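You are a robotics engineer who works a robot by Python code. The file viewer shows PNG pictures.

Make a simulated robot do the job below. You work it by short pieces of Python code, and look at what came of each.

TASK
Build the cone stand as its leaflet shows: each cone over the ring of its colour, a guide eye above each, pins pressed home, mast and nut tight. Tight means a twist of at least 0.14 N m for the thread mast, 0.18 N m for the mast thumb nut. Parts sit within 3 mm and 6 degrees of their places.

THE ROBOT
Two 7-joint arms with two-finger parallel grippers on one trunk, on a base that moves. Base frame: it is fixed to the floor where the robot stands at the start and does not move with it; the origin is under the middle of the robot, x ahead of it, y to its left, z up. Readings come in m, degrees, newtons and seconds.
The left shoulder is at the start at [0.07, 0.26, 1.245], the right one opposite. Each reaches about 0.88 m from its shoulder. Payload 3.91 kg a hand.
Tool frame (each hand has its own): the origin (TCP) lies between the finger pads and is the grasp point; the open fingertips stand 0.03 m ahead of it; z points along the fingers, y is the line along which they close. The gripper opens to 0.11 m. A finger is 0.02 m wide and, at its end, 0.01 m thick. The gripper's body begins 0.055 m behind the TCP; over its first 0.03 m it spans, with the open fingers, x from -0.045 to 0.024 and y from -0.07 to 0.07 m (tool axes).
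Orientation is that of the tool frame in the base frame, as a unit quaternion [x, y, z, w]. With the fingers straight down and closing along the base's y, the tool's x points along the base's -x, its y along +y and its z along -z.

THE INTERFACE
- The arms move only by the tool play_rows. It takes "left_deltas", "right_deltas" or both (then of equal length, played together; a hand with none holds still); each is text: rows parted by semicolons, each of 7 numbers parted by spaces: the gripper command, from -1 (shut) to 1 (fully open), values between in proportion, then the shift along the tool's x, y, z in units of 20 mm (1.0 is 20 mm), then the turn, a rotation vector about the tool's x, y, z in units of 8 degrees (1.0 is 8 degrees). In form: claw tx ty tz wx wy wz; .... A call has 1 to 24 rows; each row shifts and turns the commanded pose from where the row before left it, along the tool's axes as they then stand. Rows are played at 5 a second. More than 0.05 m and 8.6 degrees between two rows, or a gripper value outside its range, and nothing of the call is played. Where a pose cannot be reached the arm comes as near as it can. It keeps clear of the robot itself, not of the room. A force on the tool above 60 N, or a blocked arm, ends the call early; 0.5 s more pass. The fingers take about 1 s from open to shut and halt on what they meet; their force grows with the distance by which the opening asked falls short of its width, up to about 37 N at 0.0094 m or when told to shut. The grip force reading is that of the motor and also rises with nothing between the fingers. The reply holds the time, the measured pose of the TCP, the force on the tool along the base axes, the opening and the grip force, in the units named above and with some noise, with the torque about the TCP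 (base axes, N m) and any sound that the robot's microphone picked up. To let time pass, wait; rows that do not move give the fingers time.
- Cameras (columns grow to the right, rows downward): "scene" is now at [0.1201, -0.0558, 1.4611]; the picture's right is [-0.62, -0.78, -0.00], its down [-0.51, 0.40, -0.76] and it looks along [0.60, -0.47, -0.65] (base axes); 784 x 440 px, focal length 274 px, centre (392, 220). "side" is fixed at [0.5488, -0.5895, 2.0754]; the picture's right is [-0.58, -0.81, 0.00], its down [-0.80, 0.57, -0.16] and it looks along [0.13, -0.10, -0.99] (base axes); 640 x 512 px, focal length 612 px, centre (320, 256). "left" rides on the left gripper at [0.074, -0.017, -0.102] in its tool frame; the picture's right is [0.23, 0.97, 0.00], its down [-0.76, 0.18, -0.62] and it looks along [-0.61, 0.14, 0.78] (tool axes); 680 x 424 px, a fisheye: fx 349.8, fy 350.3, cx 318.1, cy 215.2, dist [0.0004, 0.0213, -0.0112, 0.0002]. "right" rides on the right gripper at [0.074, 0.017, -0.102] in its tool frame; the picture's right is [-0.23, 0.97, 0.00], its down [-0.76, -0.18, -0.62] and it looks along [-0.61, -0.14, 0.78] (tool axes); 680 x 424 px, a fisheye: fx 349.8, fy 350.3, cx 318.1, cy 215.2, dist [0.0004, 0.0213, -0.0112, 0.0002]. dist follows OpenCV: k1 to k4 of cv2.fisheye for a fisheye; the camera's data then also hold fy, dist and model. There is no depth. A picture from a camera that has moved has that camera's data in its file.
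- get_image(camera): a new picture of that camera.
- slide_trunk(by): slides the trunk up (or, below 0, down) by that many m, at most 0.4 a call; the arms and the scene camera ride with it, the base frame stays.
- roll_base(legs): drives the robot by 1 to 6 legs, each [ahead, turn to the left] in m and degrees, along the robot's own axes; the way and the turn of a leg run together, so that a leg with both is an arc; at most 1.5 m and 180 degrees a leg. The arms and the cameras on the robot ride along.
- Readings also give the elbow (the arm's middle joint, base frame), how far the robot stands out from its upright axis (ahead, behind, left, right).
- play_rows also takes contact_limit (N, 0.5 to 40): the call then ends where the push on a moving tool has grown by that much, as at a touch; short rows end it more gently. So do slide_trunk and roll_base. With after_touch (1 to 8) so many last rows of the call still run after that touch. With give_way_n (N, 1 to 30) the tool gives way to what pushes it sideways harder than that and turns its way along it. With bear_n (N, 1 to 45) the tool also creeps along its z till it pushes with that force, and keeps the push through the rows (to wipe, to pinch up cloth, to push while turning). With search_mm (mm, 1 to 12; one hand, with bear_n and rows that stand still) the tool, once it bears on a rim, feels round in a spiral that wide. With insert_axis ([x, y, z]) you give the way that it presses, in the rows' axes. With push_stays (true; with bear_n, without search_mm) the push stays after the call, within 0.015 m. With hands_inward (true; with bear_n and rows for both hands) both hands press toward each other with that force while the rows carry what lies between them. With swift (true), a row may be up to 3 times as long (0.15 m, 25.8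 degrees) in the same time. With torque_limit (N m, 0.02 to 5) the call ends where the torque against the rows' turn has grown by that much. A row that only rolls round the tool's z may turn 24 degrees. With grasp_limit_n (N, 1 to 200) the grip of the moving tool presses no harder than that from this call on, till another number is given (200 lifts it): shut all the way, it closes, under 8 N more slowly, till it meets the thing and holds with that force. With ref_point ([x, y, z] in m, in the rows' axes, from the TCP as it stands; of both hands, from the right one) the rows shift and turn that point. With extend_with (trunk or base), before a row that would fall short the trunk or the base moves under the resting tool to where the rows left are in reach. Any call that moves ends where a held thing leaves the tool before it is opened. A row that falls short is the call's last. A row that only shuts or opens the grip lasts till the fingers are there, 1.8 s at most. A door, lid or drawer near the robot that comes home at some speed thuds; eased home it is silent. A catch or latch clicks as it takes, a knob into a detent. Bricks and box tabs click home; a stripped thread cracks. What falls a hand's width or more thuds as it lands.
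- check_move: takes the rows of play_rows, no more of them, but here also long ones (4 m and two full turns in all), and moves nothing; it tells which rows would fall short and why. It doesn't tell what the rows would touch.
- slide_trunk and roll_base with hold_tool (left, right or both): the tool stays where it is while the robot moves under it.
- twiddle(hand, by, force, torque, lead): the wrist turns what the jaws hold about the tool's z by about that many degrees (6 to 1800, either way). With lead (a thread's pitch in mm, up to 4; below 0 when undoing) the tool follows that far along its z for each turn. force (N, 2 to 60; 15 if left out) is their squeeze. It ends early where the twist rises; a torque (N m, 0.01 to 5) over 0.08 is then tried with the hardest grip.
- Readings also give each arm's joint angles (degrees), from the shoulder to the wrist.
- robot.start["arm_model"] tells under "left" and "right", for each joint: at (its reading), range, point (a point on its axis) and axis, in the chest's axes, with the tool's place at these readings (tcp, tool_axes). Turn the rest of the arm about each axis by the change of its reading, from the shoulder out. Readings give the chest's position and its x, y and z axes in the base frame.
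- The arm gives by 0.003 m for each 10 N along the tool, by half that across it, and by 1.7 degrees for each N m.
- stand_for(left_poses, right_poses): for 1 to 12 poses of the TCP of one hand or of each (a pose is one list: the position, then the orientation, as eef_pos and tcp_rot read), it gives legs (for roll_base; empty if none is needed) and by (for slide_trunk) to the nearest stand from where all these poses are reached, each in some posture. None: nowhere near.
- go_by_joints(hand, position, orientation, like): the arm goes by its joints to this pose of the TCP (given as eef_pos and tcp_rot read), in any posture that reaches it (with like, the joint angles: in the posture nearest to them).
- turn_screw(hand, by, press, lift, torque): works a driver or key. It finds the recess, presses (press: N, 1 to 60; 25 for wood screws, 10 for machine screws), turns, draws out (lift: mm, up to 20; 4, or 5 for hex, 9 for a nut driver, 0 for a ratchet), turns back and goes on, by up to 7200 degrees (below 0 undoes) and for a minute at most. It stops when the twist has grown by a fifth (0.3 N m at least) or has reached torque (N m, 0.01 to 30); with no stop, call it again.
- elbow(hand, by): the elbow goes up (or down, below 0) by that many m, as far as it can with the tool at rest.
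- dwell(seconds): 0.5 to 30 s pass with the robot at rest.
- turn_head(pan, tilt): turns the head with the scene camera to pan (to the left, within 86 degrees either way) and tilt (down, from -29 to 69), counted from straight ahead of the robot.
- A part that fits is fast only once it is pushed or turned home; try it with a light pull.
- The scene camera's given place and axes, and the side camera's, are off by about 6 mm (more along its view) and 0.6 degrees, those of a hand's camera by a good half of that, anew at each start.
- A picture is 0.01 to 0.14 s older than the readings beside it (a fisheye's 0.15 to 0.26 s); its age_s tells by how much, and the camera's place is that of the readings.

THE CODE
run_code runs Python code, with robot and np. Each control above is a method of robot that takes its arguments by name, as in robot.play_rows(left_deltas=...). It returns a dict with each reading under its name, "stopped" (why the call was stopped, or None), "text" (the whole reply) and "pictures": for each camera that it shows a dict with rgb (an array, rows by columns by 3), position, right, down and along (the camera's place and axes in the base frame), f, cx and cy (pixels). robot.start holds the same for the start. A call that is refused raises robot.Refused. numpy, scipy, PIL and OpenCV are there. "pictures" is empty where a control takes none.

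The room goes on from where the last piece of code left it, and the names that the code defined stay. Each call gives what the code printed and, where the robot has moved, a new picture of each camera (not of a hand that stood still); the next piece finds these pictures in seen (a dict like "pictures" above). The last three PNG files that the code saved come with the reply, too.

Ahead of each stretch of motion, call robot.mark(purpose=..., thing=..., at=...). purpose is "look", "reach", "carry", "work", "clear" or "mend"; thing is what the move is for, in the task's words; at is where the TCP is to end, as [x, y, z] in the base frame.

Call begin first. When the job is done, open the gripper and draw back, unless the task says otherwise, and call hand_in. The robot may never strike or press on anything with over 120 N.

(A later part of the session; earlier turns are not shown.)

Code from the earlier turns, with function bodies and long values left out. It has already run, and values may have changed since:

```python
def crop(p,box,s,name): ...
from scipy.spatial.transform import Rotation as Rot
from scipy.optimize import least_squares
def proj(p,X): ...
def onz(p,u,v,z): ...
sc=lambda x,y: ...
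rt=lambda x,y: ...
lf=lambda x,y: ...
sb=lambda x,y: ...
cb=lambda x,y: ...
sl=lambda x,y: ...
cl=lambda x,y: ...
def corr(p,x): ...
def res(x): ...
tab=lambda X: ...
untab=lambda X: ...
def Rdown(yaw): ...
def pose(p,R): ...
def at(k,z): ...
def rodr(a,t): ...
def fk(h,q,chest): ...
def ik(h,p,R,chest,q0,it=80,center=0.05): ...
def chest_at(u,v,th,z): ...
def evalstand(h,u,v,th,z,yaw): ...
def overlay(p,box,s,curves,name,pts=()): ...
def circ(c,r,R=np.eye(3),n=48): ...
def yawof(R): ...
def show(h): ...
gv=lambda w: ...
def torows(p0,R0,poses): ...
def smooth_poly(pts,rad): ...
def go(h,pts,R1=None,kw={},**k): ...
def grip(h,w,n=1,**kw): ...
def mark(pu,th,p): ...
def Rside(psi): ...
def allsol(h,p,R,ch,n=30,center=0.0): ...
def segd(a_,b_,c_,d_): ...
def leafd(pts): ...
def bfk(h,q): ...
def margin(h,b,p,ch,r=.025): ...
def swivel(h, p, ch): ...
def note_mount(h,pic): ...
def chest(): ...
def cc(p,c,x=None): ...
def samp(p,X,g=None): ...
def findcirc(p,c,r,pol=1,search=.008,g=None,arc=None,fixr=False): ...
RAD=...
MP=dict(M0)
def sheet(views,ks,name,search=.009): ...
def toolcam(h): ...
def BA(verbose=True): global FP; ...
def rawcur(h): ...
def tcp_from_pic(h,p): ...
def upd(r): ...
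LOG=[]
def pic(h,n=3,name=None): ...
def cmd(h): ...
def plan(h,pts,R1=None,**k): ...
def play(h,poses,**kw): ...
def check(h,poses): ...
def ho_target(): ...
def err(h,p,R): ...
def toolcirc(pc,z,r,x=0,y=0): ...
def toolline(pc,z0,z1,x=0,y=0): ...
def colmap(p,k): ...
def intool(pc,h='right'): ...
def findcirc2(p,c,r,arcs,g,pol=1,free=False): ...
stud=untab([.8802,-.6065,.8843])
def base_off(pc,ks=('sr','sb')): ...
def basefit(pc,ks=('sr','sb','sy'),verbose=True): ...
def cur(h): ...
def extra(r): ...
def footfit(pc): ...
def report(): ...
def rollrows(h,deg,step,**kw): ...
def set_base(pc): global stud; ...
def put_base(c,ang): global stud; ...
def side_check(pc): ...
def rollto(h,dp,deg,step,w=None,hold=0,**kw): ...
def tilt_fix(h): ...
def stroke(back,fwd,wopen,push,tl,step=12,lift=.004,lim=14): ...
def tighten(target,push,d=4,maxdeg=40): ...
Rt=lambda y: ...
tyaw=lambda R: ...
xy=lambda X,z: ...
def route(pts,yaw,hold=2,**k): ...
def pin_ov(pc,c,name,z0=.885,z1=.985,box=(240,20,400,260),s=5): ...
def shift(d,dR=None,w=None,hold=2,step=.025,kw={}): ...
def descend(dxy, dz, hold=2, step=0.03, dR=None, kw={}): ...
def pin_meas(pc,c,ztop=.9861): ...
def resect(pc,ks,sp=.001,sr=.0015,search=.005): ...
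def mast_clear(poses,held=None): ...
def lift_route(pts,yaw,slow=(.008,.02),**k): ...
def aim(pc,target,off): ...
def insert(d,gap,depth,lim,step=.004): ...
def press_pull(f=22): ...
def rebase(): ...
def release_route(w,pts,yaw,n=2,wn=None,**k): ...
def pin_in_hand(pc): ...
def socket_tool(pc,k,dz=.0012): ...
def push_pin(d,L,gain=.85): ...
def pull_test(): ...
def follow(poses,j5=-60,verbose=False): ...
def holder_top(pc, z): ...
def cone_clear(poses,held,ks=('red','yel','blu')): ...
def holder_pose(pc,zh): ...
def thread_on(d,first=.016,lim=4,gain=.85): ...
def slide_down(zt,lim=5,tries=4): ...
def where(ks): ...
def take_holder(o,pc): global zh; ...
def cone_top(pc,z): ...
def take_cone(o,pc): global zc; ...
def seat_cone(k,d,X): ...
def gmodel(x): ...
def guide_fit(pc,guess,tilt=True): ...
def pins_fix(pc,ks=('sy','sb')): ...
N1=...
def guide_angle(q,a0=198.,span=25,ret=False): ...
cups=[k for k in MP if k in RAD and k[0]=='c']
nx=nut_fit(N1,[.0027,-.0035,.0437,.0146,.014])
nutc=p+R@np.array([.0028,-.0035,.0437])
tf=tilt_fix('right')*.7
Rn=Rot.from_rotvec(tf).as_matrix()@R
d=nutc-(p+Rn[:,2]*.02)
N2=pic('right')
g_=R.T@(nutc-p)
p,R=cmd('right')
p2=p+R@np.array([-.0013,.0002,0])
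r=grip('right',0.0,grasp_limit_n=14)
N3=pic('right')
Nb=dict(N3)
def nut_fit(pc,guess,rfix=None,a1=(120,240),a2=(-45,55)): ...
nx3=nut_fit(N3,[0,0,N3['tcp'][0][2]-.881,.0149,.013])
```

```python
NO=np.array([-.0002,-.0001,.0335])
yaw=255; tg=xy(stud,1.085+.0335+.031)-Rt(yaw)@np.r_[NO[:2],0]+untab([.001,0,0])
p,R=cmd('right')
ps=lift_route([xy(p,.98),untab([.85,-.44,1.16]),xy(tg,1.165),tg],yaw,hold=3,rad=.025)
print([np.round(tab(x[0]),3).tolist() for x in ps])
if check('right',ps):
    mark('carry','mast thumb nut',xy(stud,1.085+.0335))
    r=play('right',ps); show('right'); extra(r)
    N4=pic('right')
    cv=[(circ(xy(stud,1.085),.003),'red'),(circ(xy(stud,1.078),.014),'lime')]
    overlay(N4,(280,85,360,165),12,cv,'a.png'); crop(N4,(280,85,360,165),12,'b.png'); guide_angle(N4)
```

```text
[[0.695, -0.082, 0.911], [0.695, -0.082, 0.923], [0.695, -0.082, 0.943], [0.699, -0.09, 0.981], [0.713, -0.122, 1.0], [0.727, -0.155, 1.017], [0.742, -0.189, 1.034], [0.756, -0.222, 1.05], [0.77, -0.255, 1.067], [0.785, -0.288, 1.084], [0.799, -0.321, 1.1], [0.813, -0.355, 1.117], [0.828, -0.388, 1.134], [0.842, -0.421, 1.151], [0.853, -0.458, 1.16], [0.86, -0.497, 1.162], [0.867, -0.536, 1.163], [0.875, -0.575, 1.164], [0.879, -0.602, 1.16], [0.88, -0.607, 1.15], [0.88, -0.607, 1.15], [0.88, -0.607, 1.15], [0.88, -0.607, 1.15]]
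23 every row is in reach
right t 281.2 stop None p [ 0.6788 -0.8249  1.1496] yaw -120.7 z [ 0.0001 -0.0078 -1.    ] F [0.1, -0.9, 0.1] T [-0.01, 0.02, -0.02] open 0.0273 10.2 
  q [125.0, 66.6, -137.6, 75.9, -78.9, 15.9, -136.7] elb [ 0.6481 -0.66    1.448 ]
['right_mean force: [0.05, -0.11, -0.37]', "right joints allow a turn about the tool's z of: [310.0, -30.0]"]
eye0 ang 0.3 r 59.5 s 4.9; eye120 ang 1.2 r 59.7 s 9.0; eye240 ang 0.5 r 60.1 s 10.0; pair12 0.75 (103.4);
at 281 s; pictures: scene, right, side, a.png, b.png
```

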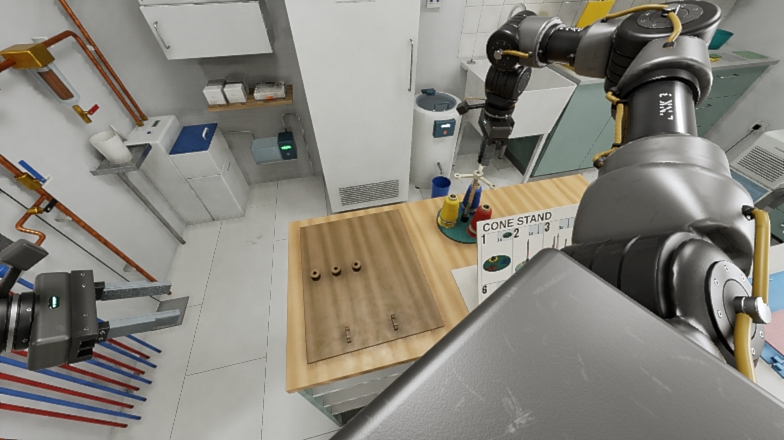

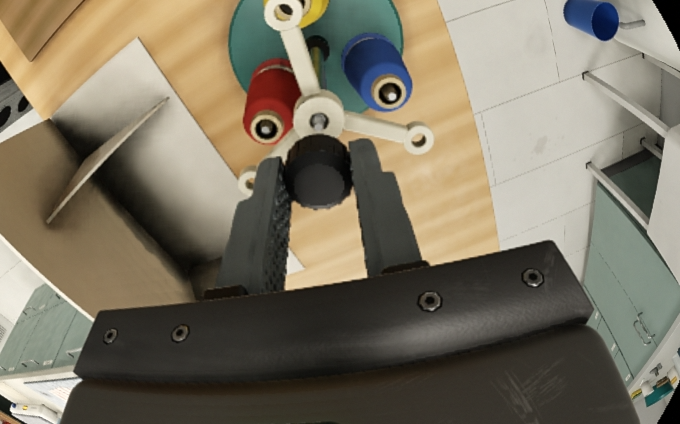

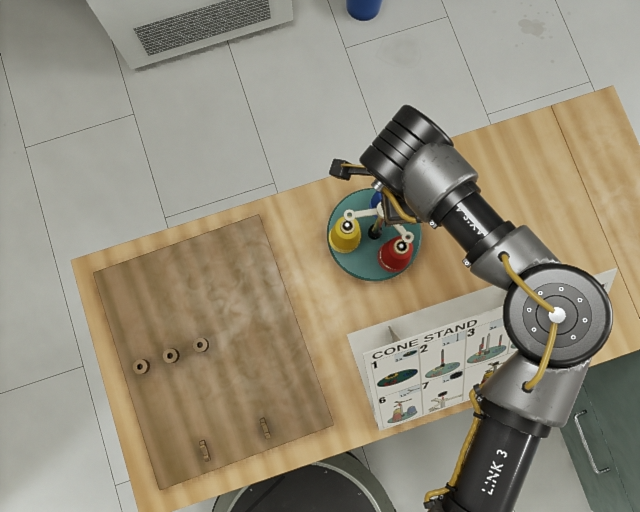

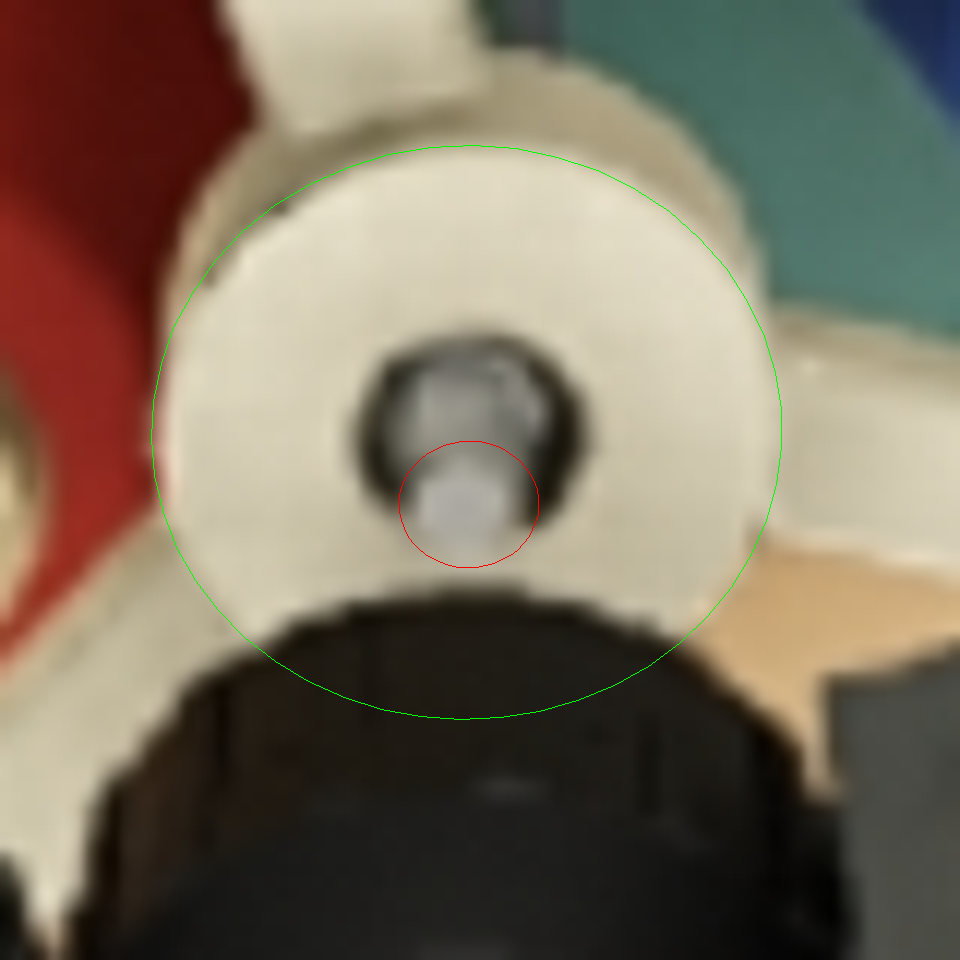

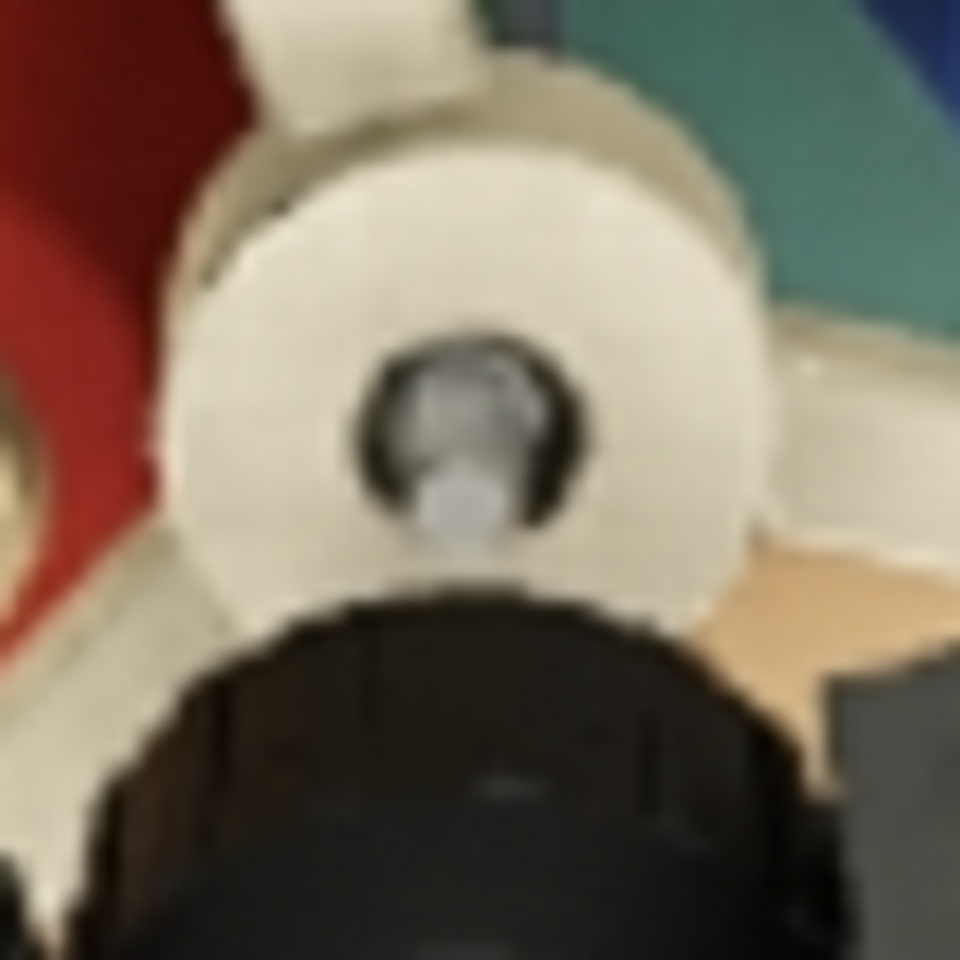

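```python
def guide_pose(pc,a0=198.8,span=6,smin=7,verbose=True):
    g=pc['rgb'].astype(float).min(2); t=np.linspace(0,2*np.pi,24,endpoint=False); E=np.c_[np.cos(t),np.sin(t),0*t]
    eye=lambda x,da: np.array(x[:3])+untab([.06*np.cos(np.radians(x[3]+da)),.06*np.sin(np.radians(x[3]+da)),0])
    ob={}; x0=np.r_[stud[:2],1.0722,a0]
    for da in (0,120,240):
        best=max(((np.median(samp(pc,eye(np.r_[x0[:3],a],da)+E*.007,g))-samp(pc,eye(np.r_[x0[:3],a],da)+E*.002,g).mean(),a) for a in np.arange(a0-span,a0+span+.1,3)))
        c=eye(np.r_[x0[:3],best[1]],da)
        X,r_,s_=findcirc(pc,c,.0044,search=.005,g=g,fixr=True); Y,_,s2=findcirc(pc,X,.0095,pol=-1,search=.001,g=g,fixr=True)
        if verbose: print('e%d %.1f %.1f %.2f'%(da,s_,s2,np.linalg.norm(X-Y)*1000),end='; ')
        if s_>smin: ob[da]=proj(pc,(X+Y)/2 if np.linalg.norm(X-Y)<.0005 else X)
    o=least_squares(lambda x:np.r_[np.concatenate([(proj(pc,eye(x,da))-u)/.25 for da,u in ob.items()]),(x[2]-1.0722)/.001,(x[:2]-x0[:2])/.003],x0,x_scale=[.001,.001,.001,1])
    p,R=pc['tcp']; print('guide d',np.round(tab(o.x[:3]-x0[:3])*1000,2),'ang %.2f'%(o.x[3]-198),'hub top in tool',np.round(R.T@(o.x[:3]+[0,0,.0059]-p)*1000,2)); return o.x
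gp=guide_pose(N4)
tip=onz(N4,280+464/12,85+502/12,1.085+gp[2]-1.0722); SO=tip-gp[:3]; print('stud rel guide',tab(SO)*1000)
nx4=nut_fit(N4,nx3)
tf=tilt_fix('right')*.6; p,R=N4['tcp']; Rn=Rot.from_rotvec(tf).as_matrix()@R
d=tip-(p+Rn@NO); print(tab(d)*1000)
r=descend(d*.7,-d[2]-.003,hold=3,step=.010,dR=tf); show('right'); extra(r)
N5=pic('right'); gp=guide_pose(N5); d=aim(N5,gp[:3]+SO,NO)
```

```text
e0 4.9 3.0 0.28; e120 9.0 6.0 0.32; e240 10.0 6.4 0.35; guide d [ 0.23  0.21 -0.37] ang 0.71 hub top in tool [ 4.21  1.15 71.89]
stud rel guide [-0.4317 -0.1403 12.8   ]
nut in tool [-0.32 -0.41 20.2  14.84 13.01]
[  2.0351   3.3598 -31.5081]
right t 282.9 stop None p [ 0.6833 -0.8226  1.121 ] yaw -120.7 z [ 0.0054 -0.0003 -1.    ] F [-0.3, -0.2, -0.6] T [0.05, 0.0, 0.0] open 0.0273 11.0 
  q [120.5, 66.8, -136.9, 75.8, -74.5, 15.6, -135.6] elb [ 0.6515 -0.656   1.4364]
['right_mean force: [0.26, -0.28, -0.05]', "right joints allow a turn about the tool's z of: [310.0, -40.0]"]
e0 2.5 0.8 0.64; e120 9.5 5.2 0.62; e240 9.9 7.6 0.13; guide d [ 0.86  0.01 -0.51] ang 0.76 hub top in tool [-0.65 -0.8  43.36]
aim [-1.2 -0.4 -3. ]
at 283 s; pictures: scene, right, side
```

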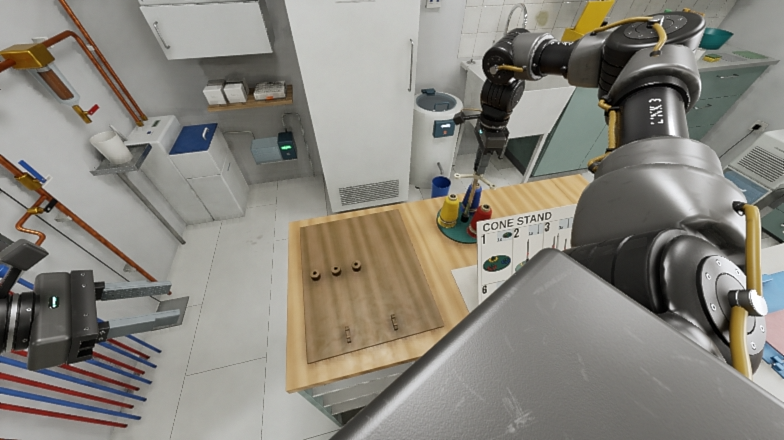

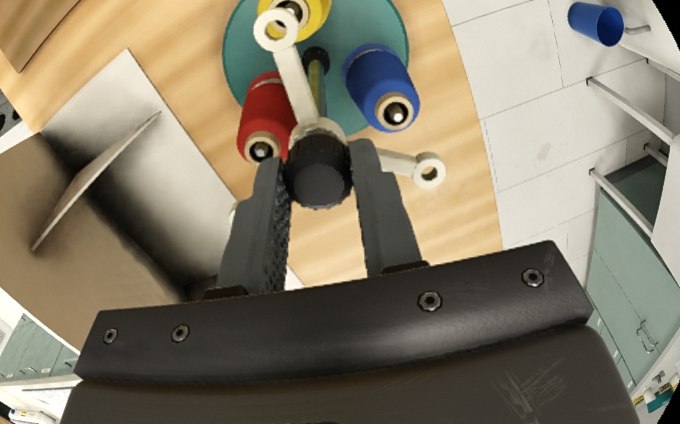

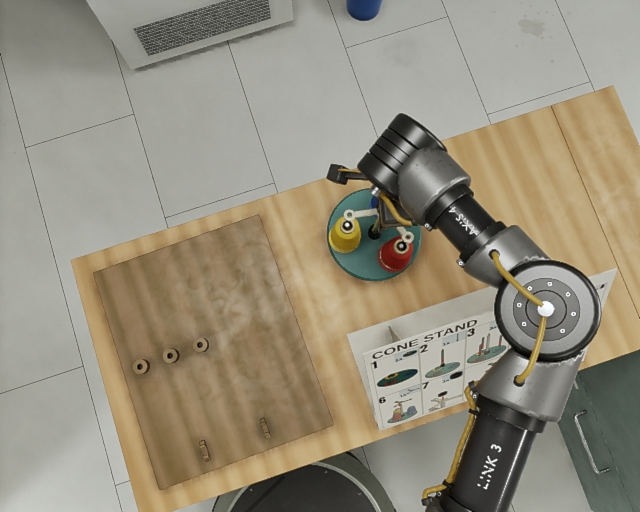

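```python
p,R=cmd('right'); p=p+np.r_[d[:2]*.8,0]
zs=[.0005,.0012,.002,.003,.004,.005,.006,.007,.008,.009]
r=play('right',[(p-[0,0,z],R,0) for z in zs],contact_limit=3); show('right'); extra(r)
N6=pic('right'); gp=guide_pose(N6); d=aim(N6,gp[:3]+SO,NO); nx=nut_fit(N6,nx3)
Nb=dict(N6); Nb['rgb']=(255*(N6['rgb']/255.)**.7).astype(np.uint8); crop(Nb,(260,100,380,225),8,'a.png')
```

```text
right t 284.8 stop stopped in row 7 (right hand): the force on the tool changed by as much as was asked; the commanded pose now lies on the row's line, as far along as the tool got p [ 0.6822 -0.822   1.1178] yaw -120.7 z [ 0.004  -0.0011 -1.    ] F [-0.1, 0.0, -0.2] T [0.02, 0.02, 0.0] open 0.0273 11.0 
  q [120.0, 66.8, -136.7, 76.0, -74.2, 15.4, -135.4] elb [ 0.6477 -0.6577  1.4356]
["right joints allow a turn about the tool's z of: [310.0, -40.0]", "stopped in row 7 (right hand): the force on the tool changed by as much as was asked; the commanded pose now lies on the row's line, as far along as the tool got"]
e0 2.2 0.6 1.38; e120 9.0 5.2 0.56; e240 9.6 7.2 0.41; guide d [ 0.47  0.35 -0.18] ang 0.63 hub top in tool [-0.41  0.01 39.92]
aim [-0.4 -0.4  0.5]
nut in tool [-0.06 -0.12 20.19 14.95 14.16]
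at 285 s; pictures: scene, right, side, a.png
```

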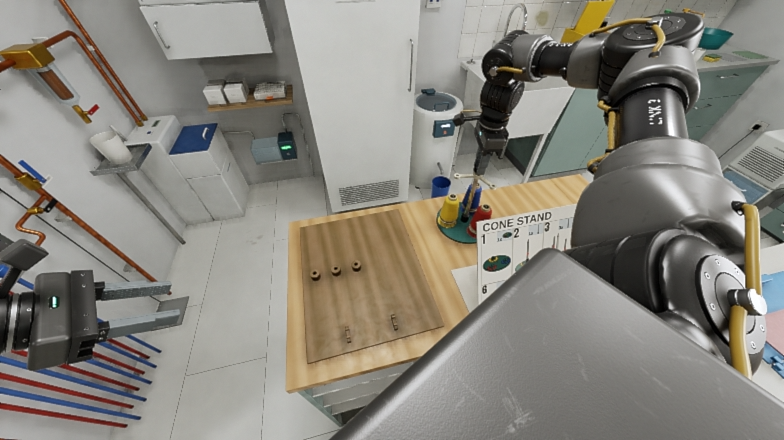

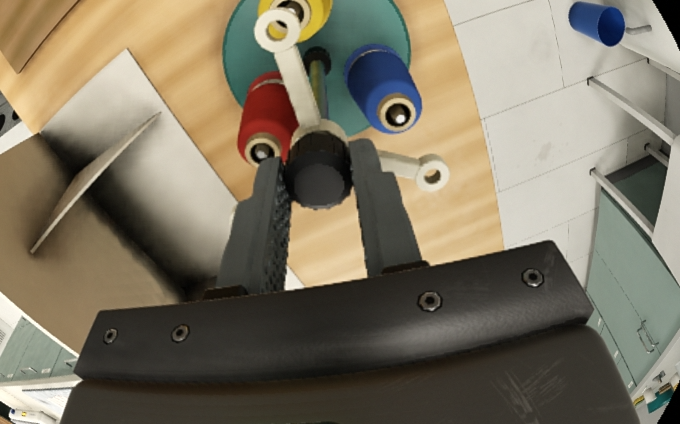

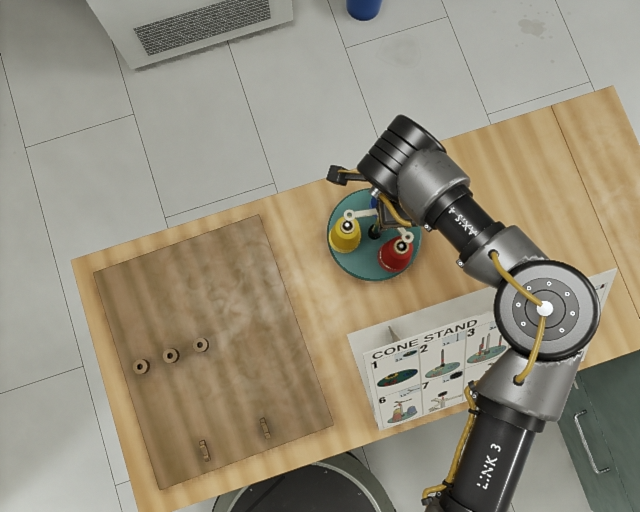

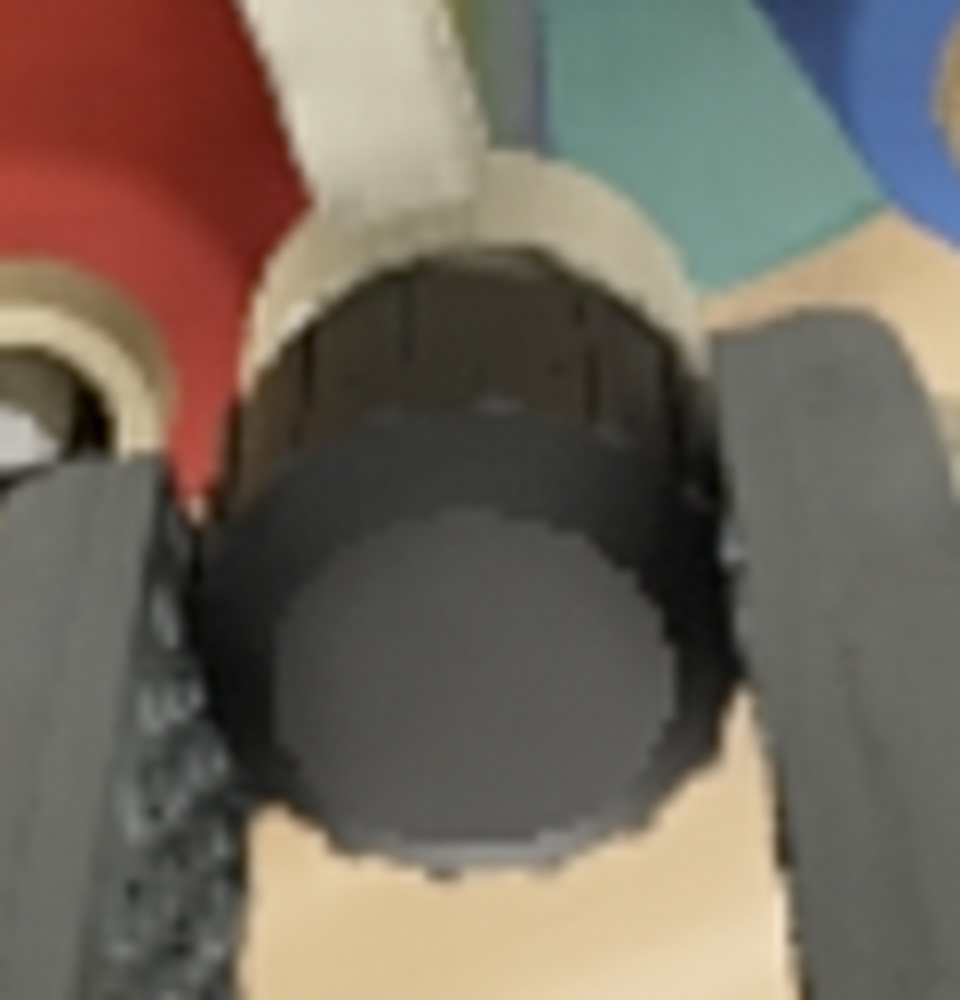

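```python
for L in LOG:
    if 'right_eef_pos' in L and np.linalg.norm(np.array(L['right_eef_pos'][:2])-stud[:2])<.01:
        print(L['time_s'],L['right_eef_pos'][2],'yaw %.0f'%tyaw(Rot.from_quat(L['right_tcp_rot']).as_matrix()),L['right_joint angles'],L['right_wrist_force'],L['right_torque'][2],L['right_opening'],L['right_grip_force'],(L['stopped'] or '')[:60])
```

```text
34.4 1.1369 yaw 278 [106.1, 20.5, -145.1, 47.1, -60.3, 43.3, -157.6] [0.5, 0.1, -1.2] 0.01 0.012 37.0 
35.8 1.0736 yaw 278 [99.3, 20.3, -143.6, 45.2, -55.5, 39.8, -155.2] [0.0, -0.4, 0.3] -0.03 0.012 36.7 
36.3 1.0737 yaw 278 [99.3, 20.3, -143.6, 45.2, -55.5, 39.8, -155.2] [0.2, -0.3, -0.9] -0.02 0.012 36.8 
40.0 1.0576 yaw 278 [97.5, 20.2, -143.5, 44.3, -54.2, 39.4, -154.8] [1.8, -1.9, -1.1] 0.02 0.012 37.1 
41.4 1.0576 yaw 278 [97.4, 20.2, -143.6, 44.1, -54.2, 39.6, -154.8] [0.2, -0.2, 0.4] 0.0 0.012 37.6 stopped in row 4 (right hand): the force on the tool changed
46.0 1.0568 yaw 323 [86.9, 12.3, -129.2, 11.6, -76.7, 37.9, 131.1] [0.6, -3.2, 6.3] 0.06 0.012 37.6 
47.4 1.0565 yaw 323 [86.9, 12.3, -129.0, 11.6, -76.9, 37.8, 130.8] [-0.7, 0.4, -0.1] 0.02 0.0242 0.1 
50.1 1.0541 yaw 213 [93.5, 19.9, -133.4, 36.4, -64.5, 35.1, -100.8] [0.1, 1.0, 0.3] 0.02 0.0242 0.2 
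50.7 1.0532 yaw 213 [93.5, 20.0, -133.2, 36.4, -64.5, 34.8, -100.3] [1.5, -2.6, -0.1] -0.03 0.0122 37.0 
54.9 1.0524 yaw 333 [86.4, 12.1, -130.1, 11.3, -75.9, 38.8, 121.5] [3.1, -6.1, 16.1] 0.04 0.0122 36.7 
56.1 1.0508 yaw 333 [86.8, 13.3, -125.3, 13.3, -76.8, 33.8, 121.0] [0.2, -0.3, -0.9] -0.01 0.0243 0.0 
58.7 1.0546 yaw 223 [93.9, 20.2, -134.6, 37.3, -63.3, 35.8, -109.5] [0.0, 0.5, 0.9] 0.0 0.0243 0.1 
60.2 1.0546 yaw 223 [94.1, 20.3, -134.3, 37.8, -63.4, 35.3, -109.3] [0.8, -2.1, 1.1] 0.0 0.0126 11.4 
64.7 1.0544 yaw 353 [86.3, 12.1, -128.0, 10.4, -76.9, 37.1, 100.2] [0.0, -2.3, 6.7] -0.01 0.0125 13.3 
65.5 1.0541 yaw 353 [87.2, 13.1, -128.7, 13.6, -75.8, 37.4, 102.3] [0.4, 0.5, -0.9] -0.03 0.0215 0.1 
67.9 1.0546 yaw 228 [93.9, 19.8, -135.1, 36.6, -63.3, 36.5, -114.6] [0.1, 0.3, 0.1] 0.03 0.0215 0.1 
69.1 1.0542 yaw 228 [93.8, 19.7, -135.2, 36.6, -63.3, 36.5, -114.5] [-0.5, -0.8, 1.1] -0.02 0.0124 11.2 
73.8 1.0533 yaw 358 [86.6, 12.2, -131.0, 12.0, -75.3, 39.6, 97.6] [-1.3, -0.9, 8.5] 0.01 0.0124 11.4 
74.7 1.0538 yaw 358 [86.7, 12.5, -128.4, 11.8, -76.5, 37.2, 96.3] [0.5, 0.5, -0.4] -0.02 0.0215 0.0 
77.1 1.054 yaw 233 [93.7, 19.9, -134.0, 36.9, -64.1, 35.2, -120.1] [0.1, -0.5, 0.9] 0.0 0.0215 0.1 
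78.4 1.054 yaw 233 [93.7, 19.9, -134.2, 36.6, -64.0, 35.5, -120.2] [-0.5, -0.1, 0.4] -0.02 0.0126 11.6 
80.2 1.0507 yaw 172 [88.4, 15.8, -124.1, 19.6, -75.4, 31.7, -74.0] [-0.5, 1.2, 0.0] -0.06 0.0127 12.1 stopped in row 7 (right hand): the torque grew by the amount
80.9 1.0507 yaw 172 [88.4, 15.7, -124.4, 19.6, -75.3, 31.9, -73.9] [0.1, -0.8, 0.2] 0.0 0.0123 33.3 
81.7 1.0507 yaw 168 [88.2, 15.2, -126.3, 18.8, -74.5, 33.8, -70.1] [0.2, -1.6, 10.7] 0.13 0.0123 33.2 
82.8 1.0507 yaw 165 [88.0, 15.0, -126.6, 18.2, -74.5, 34.3, -67.4] [-0.7, 0.0, 13.0] 0.2 0.0123 33.0 
83.8 1.0506 yaw 162 [87.7, 14.8, -124.5, 16.7, -75.8, 32.5, -66.2] [-0.7, -0.7, 13.0] 0.17 0.0122 33.2 
84.6 1.0506 yaw 158 [87.8, 14.6, -126.8, 17.2, -74.6, 34.6, -60.1] [-1.0, -0.4, 13.5] 0.21 0.0123 33.2 
85.4 1.0505 yaw 153 [87.7, 14.4, -127.2, 16.8, -74.7, 35.0, -55.2] [-1.1, -0.3, 11.1] 0.21 0.0123 33.3 
86.2 1.0503 yaw 147 [87.6, 14.2, -127.8, 16.6, -74.5, 35.6, -49.8] [-0.7, -0.6, 10.8] 0.17 0.0124 32.9 
87.0 1.0515 yaw 142 [87.5, 14.1, -127.4, 16.1, -74.8, 35.3, -45.4] [-1.0, -0.9, 11.6] 0.24 0.0121 33.6 
87.5 1.0515 yaw 142 [87.5, 14.1, -127.4, 16.0, -74.9, 35.3, -45.4] [0.2, 0.0, 11.4] 0.18 0.0121 33.0 
88.7 1.0512 yaw 132 [87.4, 13.9, -128.2, 15.8, -74.7, 36.0, -35.2] [-1.4, -0.7, 9.4] 0.18 0.0122 33.5 
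90.0 1.051 yaw 122 [87.4, 13.7, -129.4, 15.8, -74.2, 37.2, -24.6] [-0.3, -1.3, 9.6] 0.22 0.0124 33.5 
91.1 1.0502 yaw 112 [87.0, 13.2, -128.5, 14.1, -75.2, 36.6, -16.2] [-1.7, -0.9, 9.1] 0.18 0.0123 33.2 
92.8 1.1393 yaw 112 [99.7, 18.7, -129.2, 31.0, -78.6, 35.5, -9.9] [-0.5, 1.1, 0.3] -0.01 0.0301 0.1 
261.7 1.1372 yaw 197 [119.6, 67.6, -131.0, 74.8, -79.9, 13.9, -79.4] [-1.2, -0.5, -0.5] 0.0 0.0264 16.9 
263.4 1.1183 yaw 198 [116.6, 67.3, -130.8, 74.4, -77.1, 13.9, -79.9] [0.0, -0.4, 0.2] -0.02 0.0264 16.9 
266.2 1.102 yaw 198 [114.1, 67.5, -130.6, 74.1, -74.8, 13.6, -79.7] [-0.3, 0.1, 0.2] 0.0 0.0264 16.1 stopped in row 12 (right hand): the force on the tool change
281.2 1.1497 yaw 255 [125.0, 66.6, -137.6, 75.9, -78.9, 15.9, -136.7] [0.1, -0.9, 0.1] -0.02 0.0273 10.2 
282.9 1.121 yaw 255 [120.5, 66.8, -136.9, 75.8, -74.5, 15.6, -135.6] [-0.3, -0.2, -0.6] 0.0 0.0273 11.0 
284.8 1.1176 yaw 255 [120.0, 66.8, -136.7, 76.0, -74.2, 15.4, -135.4] [-0.1, 0.0, -0.2] 0.0 0.0273 11.0 stopped in row 7 (right hand): the force on the tool changed
at 285 s; pictures: none, as the robot has not moved
```

```python
mark('work','mast thumb nut',xy(stud,1.078+.0335))
p,R=cmd('right'); dd=np.r_[d[:2]*.8,0]
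ps=[(p+dd,R,0),(p+dd,R,0)]+[(p+dd,R@Rot.from_euler('z',12*(i+1),degrees=True).as_matrix(),0) for i in range(14)]
r=play('right',ps+[ps[-1]]*2,bear_n=5,torque_limit=.12); show('right'); extra(r)
N7=pic('right'); gp=guide_pose(N7); d=aim(N7,gp[:3]+SO,NO); nx=nut_fit(N7,nx3)
Nb=dict(N7); Nb['rgb']=(255*(N7['rgb']/255.)**.7).astype(np.uint8); crop(Nb,(260,100,380,225),8,'a.png')
```

```text
right t 288.6 stop None p [ 0.6818 -0.8202  1.1141] yaw 71.3 z [ 0.0028 -0.0027 -1.    ] F [-0.3, -1.7, 5.9] T [-0.04, 0.05, 0.03] open 0.0273 11.3 
  q [103.6, 69.9, -109.6, 72.2, -84.9, 6.3, 27.8] elb [ 0.6524 -0.6666  1.3964]
['right_mean force: [-0.59, -1.19, 4.85]', "right joints allow a turn about the tool's z of: [140.0, -200.0]"]
e0 7.6 4.4 0.62; e120 8.7 4.1 0.42; e240 10.2 7.7 0.36; guide d [0.05 0.47 0.15] ang -0.01 hub top in tool [ 1.75 -0.49 35.88]
aim [-0.1 -2.1  4.5]
nut in tool [ 0.07 -0.45 20.2  14.92 13.15]
at 289 s; pictures: scene, right, side, a.png
```

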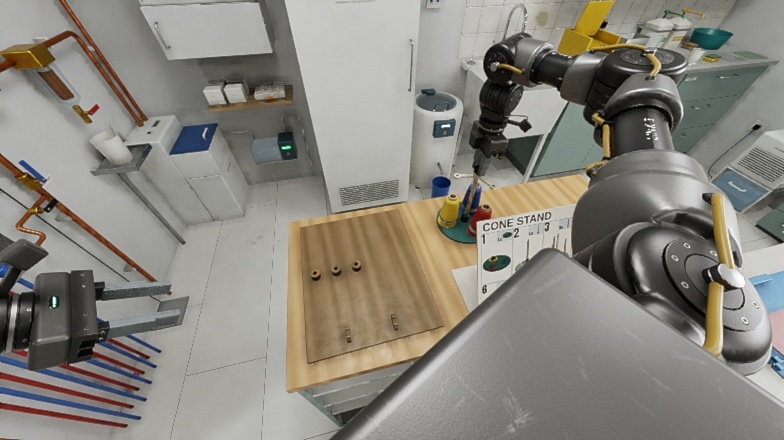

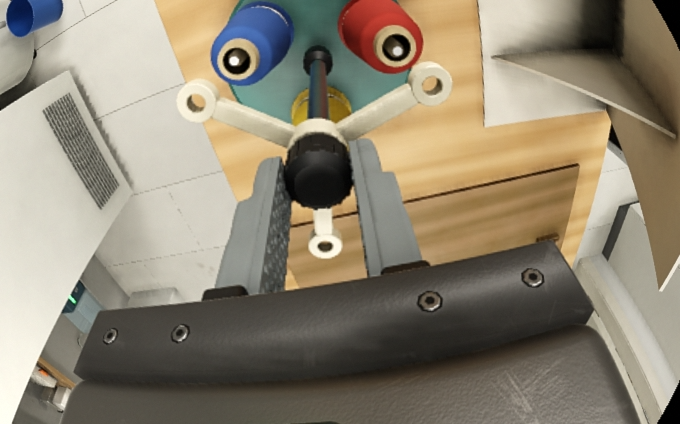

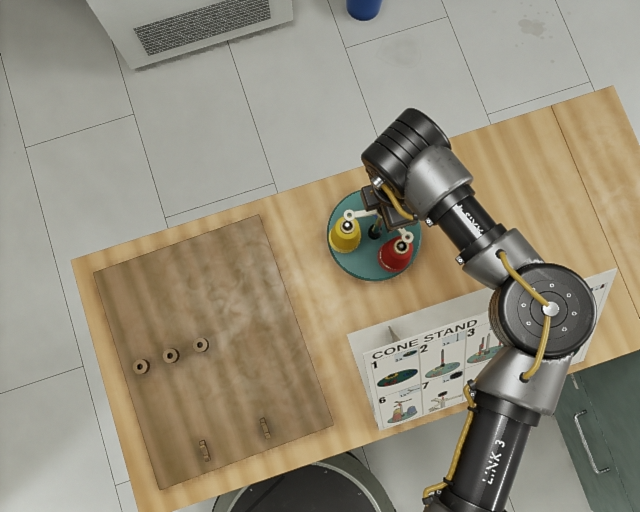

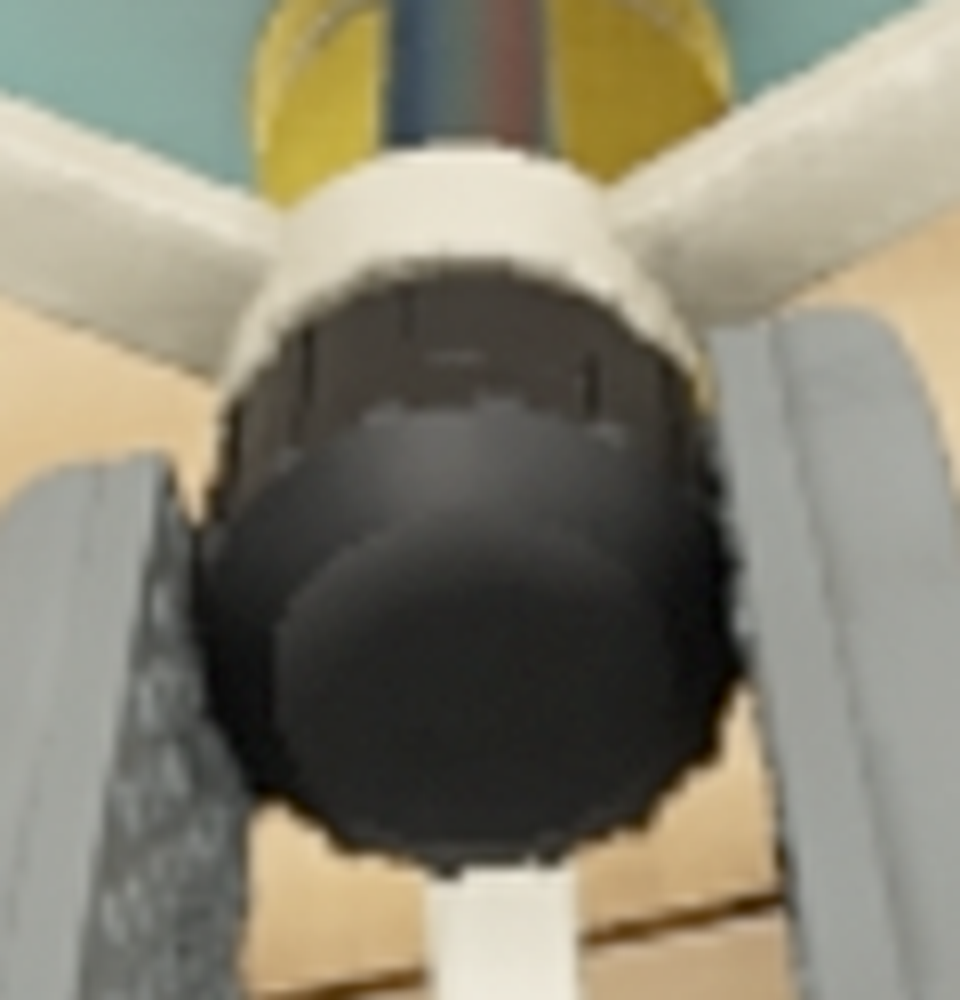

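```python
r=rollto('right',untab([-.0002,-.0014,0]),96,12,hold=2,bear_n=4,torque_limit=.1); show('right'); extra(r)
N8=pic('right'); gp=guide_pose(N8); d=aim(N8,gp[:3]+SO,NO); nx=nut_fit(N8,nx3)
Nb=dict(N8); Nb['rgb']=(255*(N8['rgb']/255.)**.7).astype(np.uint8); crop(Nb,(260,100,380,225),8,'a.png')
lq=pic('left'); u=proj(lq,xy(stud,1.08)); print(u,np.linalg.norm(lq['position']-xy(stud,1.08))); crop(lq,(0,0,680,424),2,'b.png')
```

```text
right t 290.8 stop None p [ 0.6826 -0.8229  1.1134] yaw -24.7 z [ 0.0034 -0.0007 -1.    ] F [1.1, 0.1, 2.3] T [0.0, -0.02, 0.05] open 0.0273 11.4 
  q [103.5, 70.0, -109.4, 71.8, -84.9, 6.3, 123.4] elb [ 0.6524 -0.6666  1.3964]
['right_mean force: [2.01, -0.14, 4.83]', "right joints allow a turn about the tool's z of: [40.0, -300.0]"]
e0 9.5 6.3 0.29; e120 4.1 2.0 1.70; e240 10.2 5.6 0.39; guide d [ 0.03 -0.1   0.22] ang -0.10 hub top in tool [ 1.02 -0.22 35.12]
aim [-1.7 -0.1  5.3]
nut in tool [-0.11 -0.42 20.2  14.83 13.02]
[ 380.9309 -156.6685] 0.8290733187906717
at 291 s; pictures: scene, right, side, a.png, b.png
```

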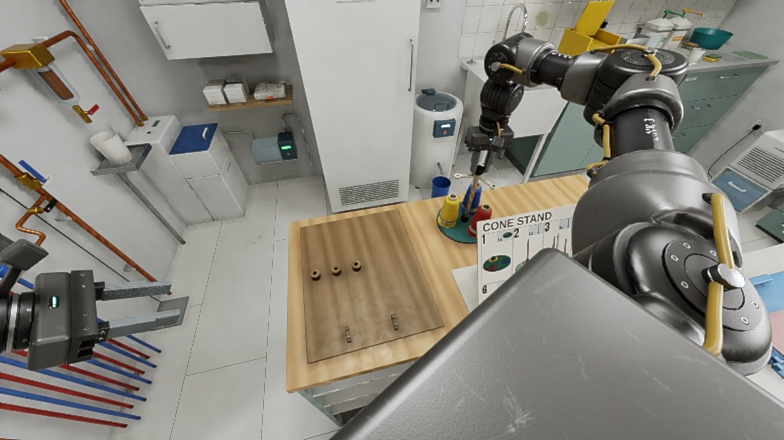

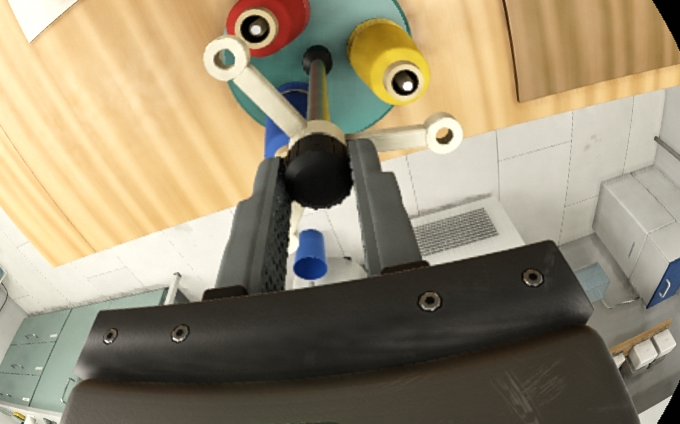

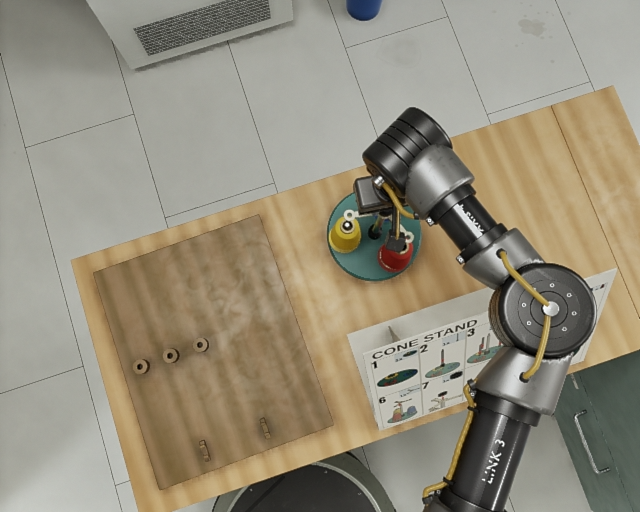

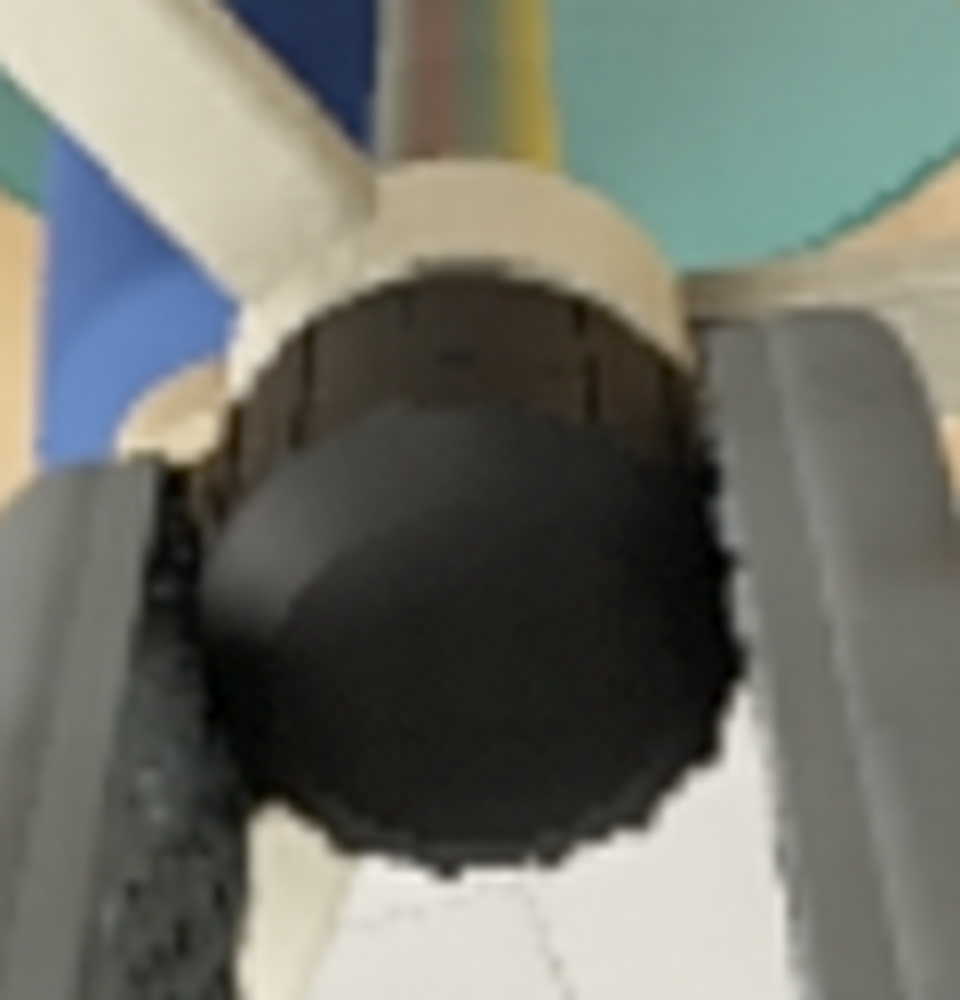

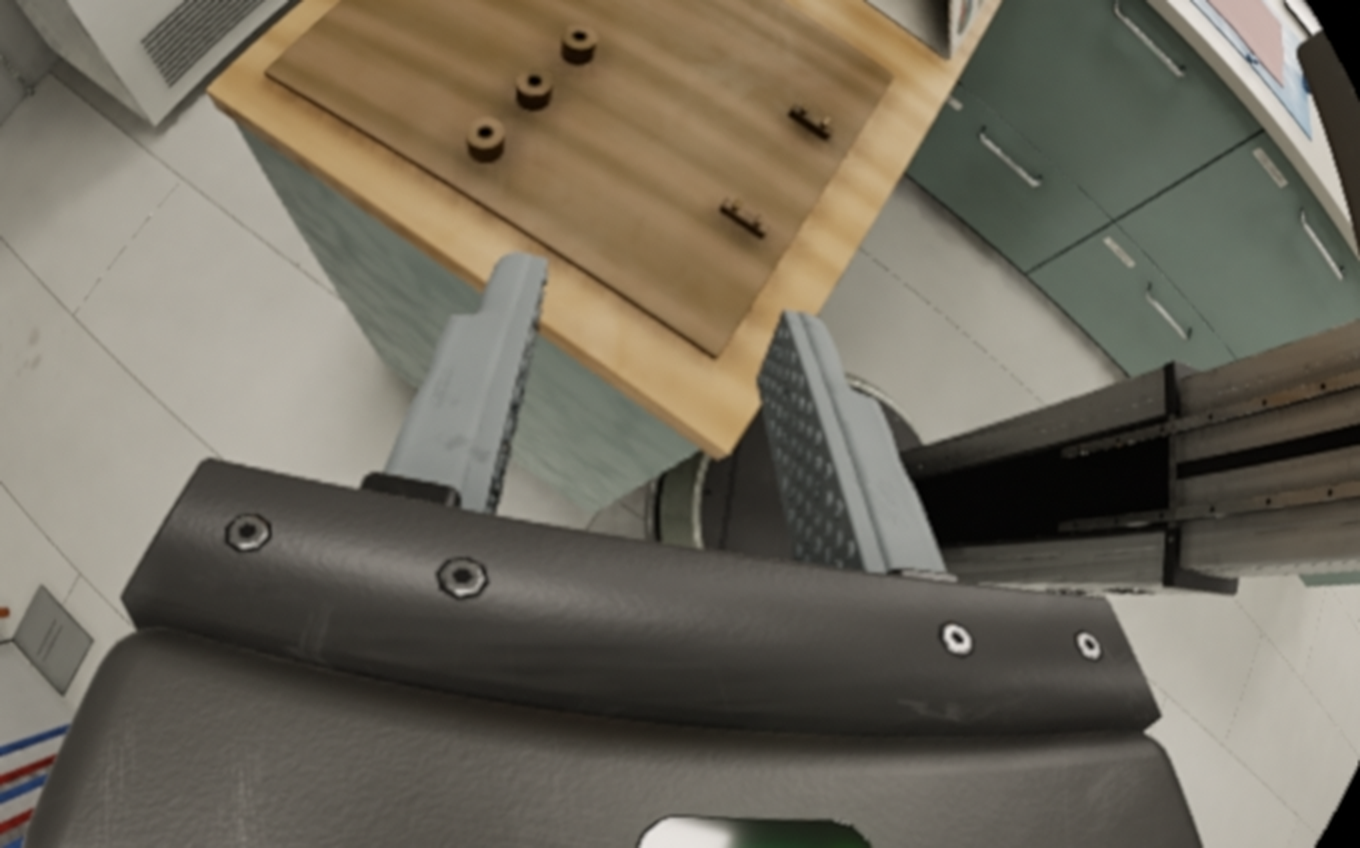

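```python
def meanF(r):
    for l in r['text'].split('\n'):
        if l.startswith('right_mean force'): return np.array(eval(l.split(':')[1]))
    return np.array(r['right_wrist_force'])
def back(deg,lift):
    p,R=cmd('right'); p=p+[0,0,lift]; n=int(np.ceil(deg/23.5))
    ps=[(p,R,.039)]*2+[(p,R@Rot.from_euler('z',-deg*(i+1)/n,degrees=True).as_matrix(),.039) for i in range(n)]
    r=play('right',ps+[ps[-1]]*2); show('right'); extra(r); return r
r=back(235,.002)
N9=pic('right'); gp=guide_pose(N9); p,R=N9['tcp']; h=R.T@(gp[:3]+[0,0,.0059]-p); nx=nut_fit(N9,[h[0]-.0005,h[1],h[2]-.0149,.0149,.013])
Nb=dict(N9); Nb['rgb']=(255*(N9['rgb']/255.)**.7).astype(np.uint8); crop(Nb,(260,100,380,225),8,'a.png')
```

```text
right t 293.9 stop None p [ 0.6818 -0.8226  1.114 ] yaw -149.4 z [ 0.0017 -0.0027 -1.    ] F [0.6, 0.1, -1.0] T [0.0, 0.03, -0.01] open 0.0395 0.1 
  q [119.0, 66.9, -136.2, 75.8, -74.0, 15.1, -106.7] elb [ 0.6515 -0.6596  1.4331]
['right_mean force: [-0.01, 0.14, 0.02]', "right joints allow a turn about the tool's z of: [280.0, -60.0]"]
e0 8.9 5.2 0.20; e120 9.3 5.9 0.62; e240 10.7 7.2 0.18; guide d [0.98 0.05 0.15] ang 0.80 hub top in tool [ 0.61  0.42 35.77]
nut in tool [-1.03 -0.15 20.87 14.98 13.77]
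at 294 s; pictures: scene, right, side, a.png
```

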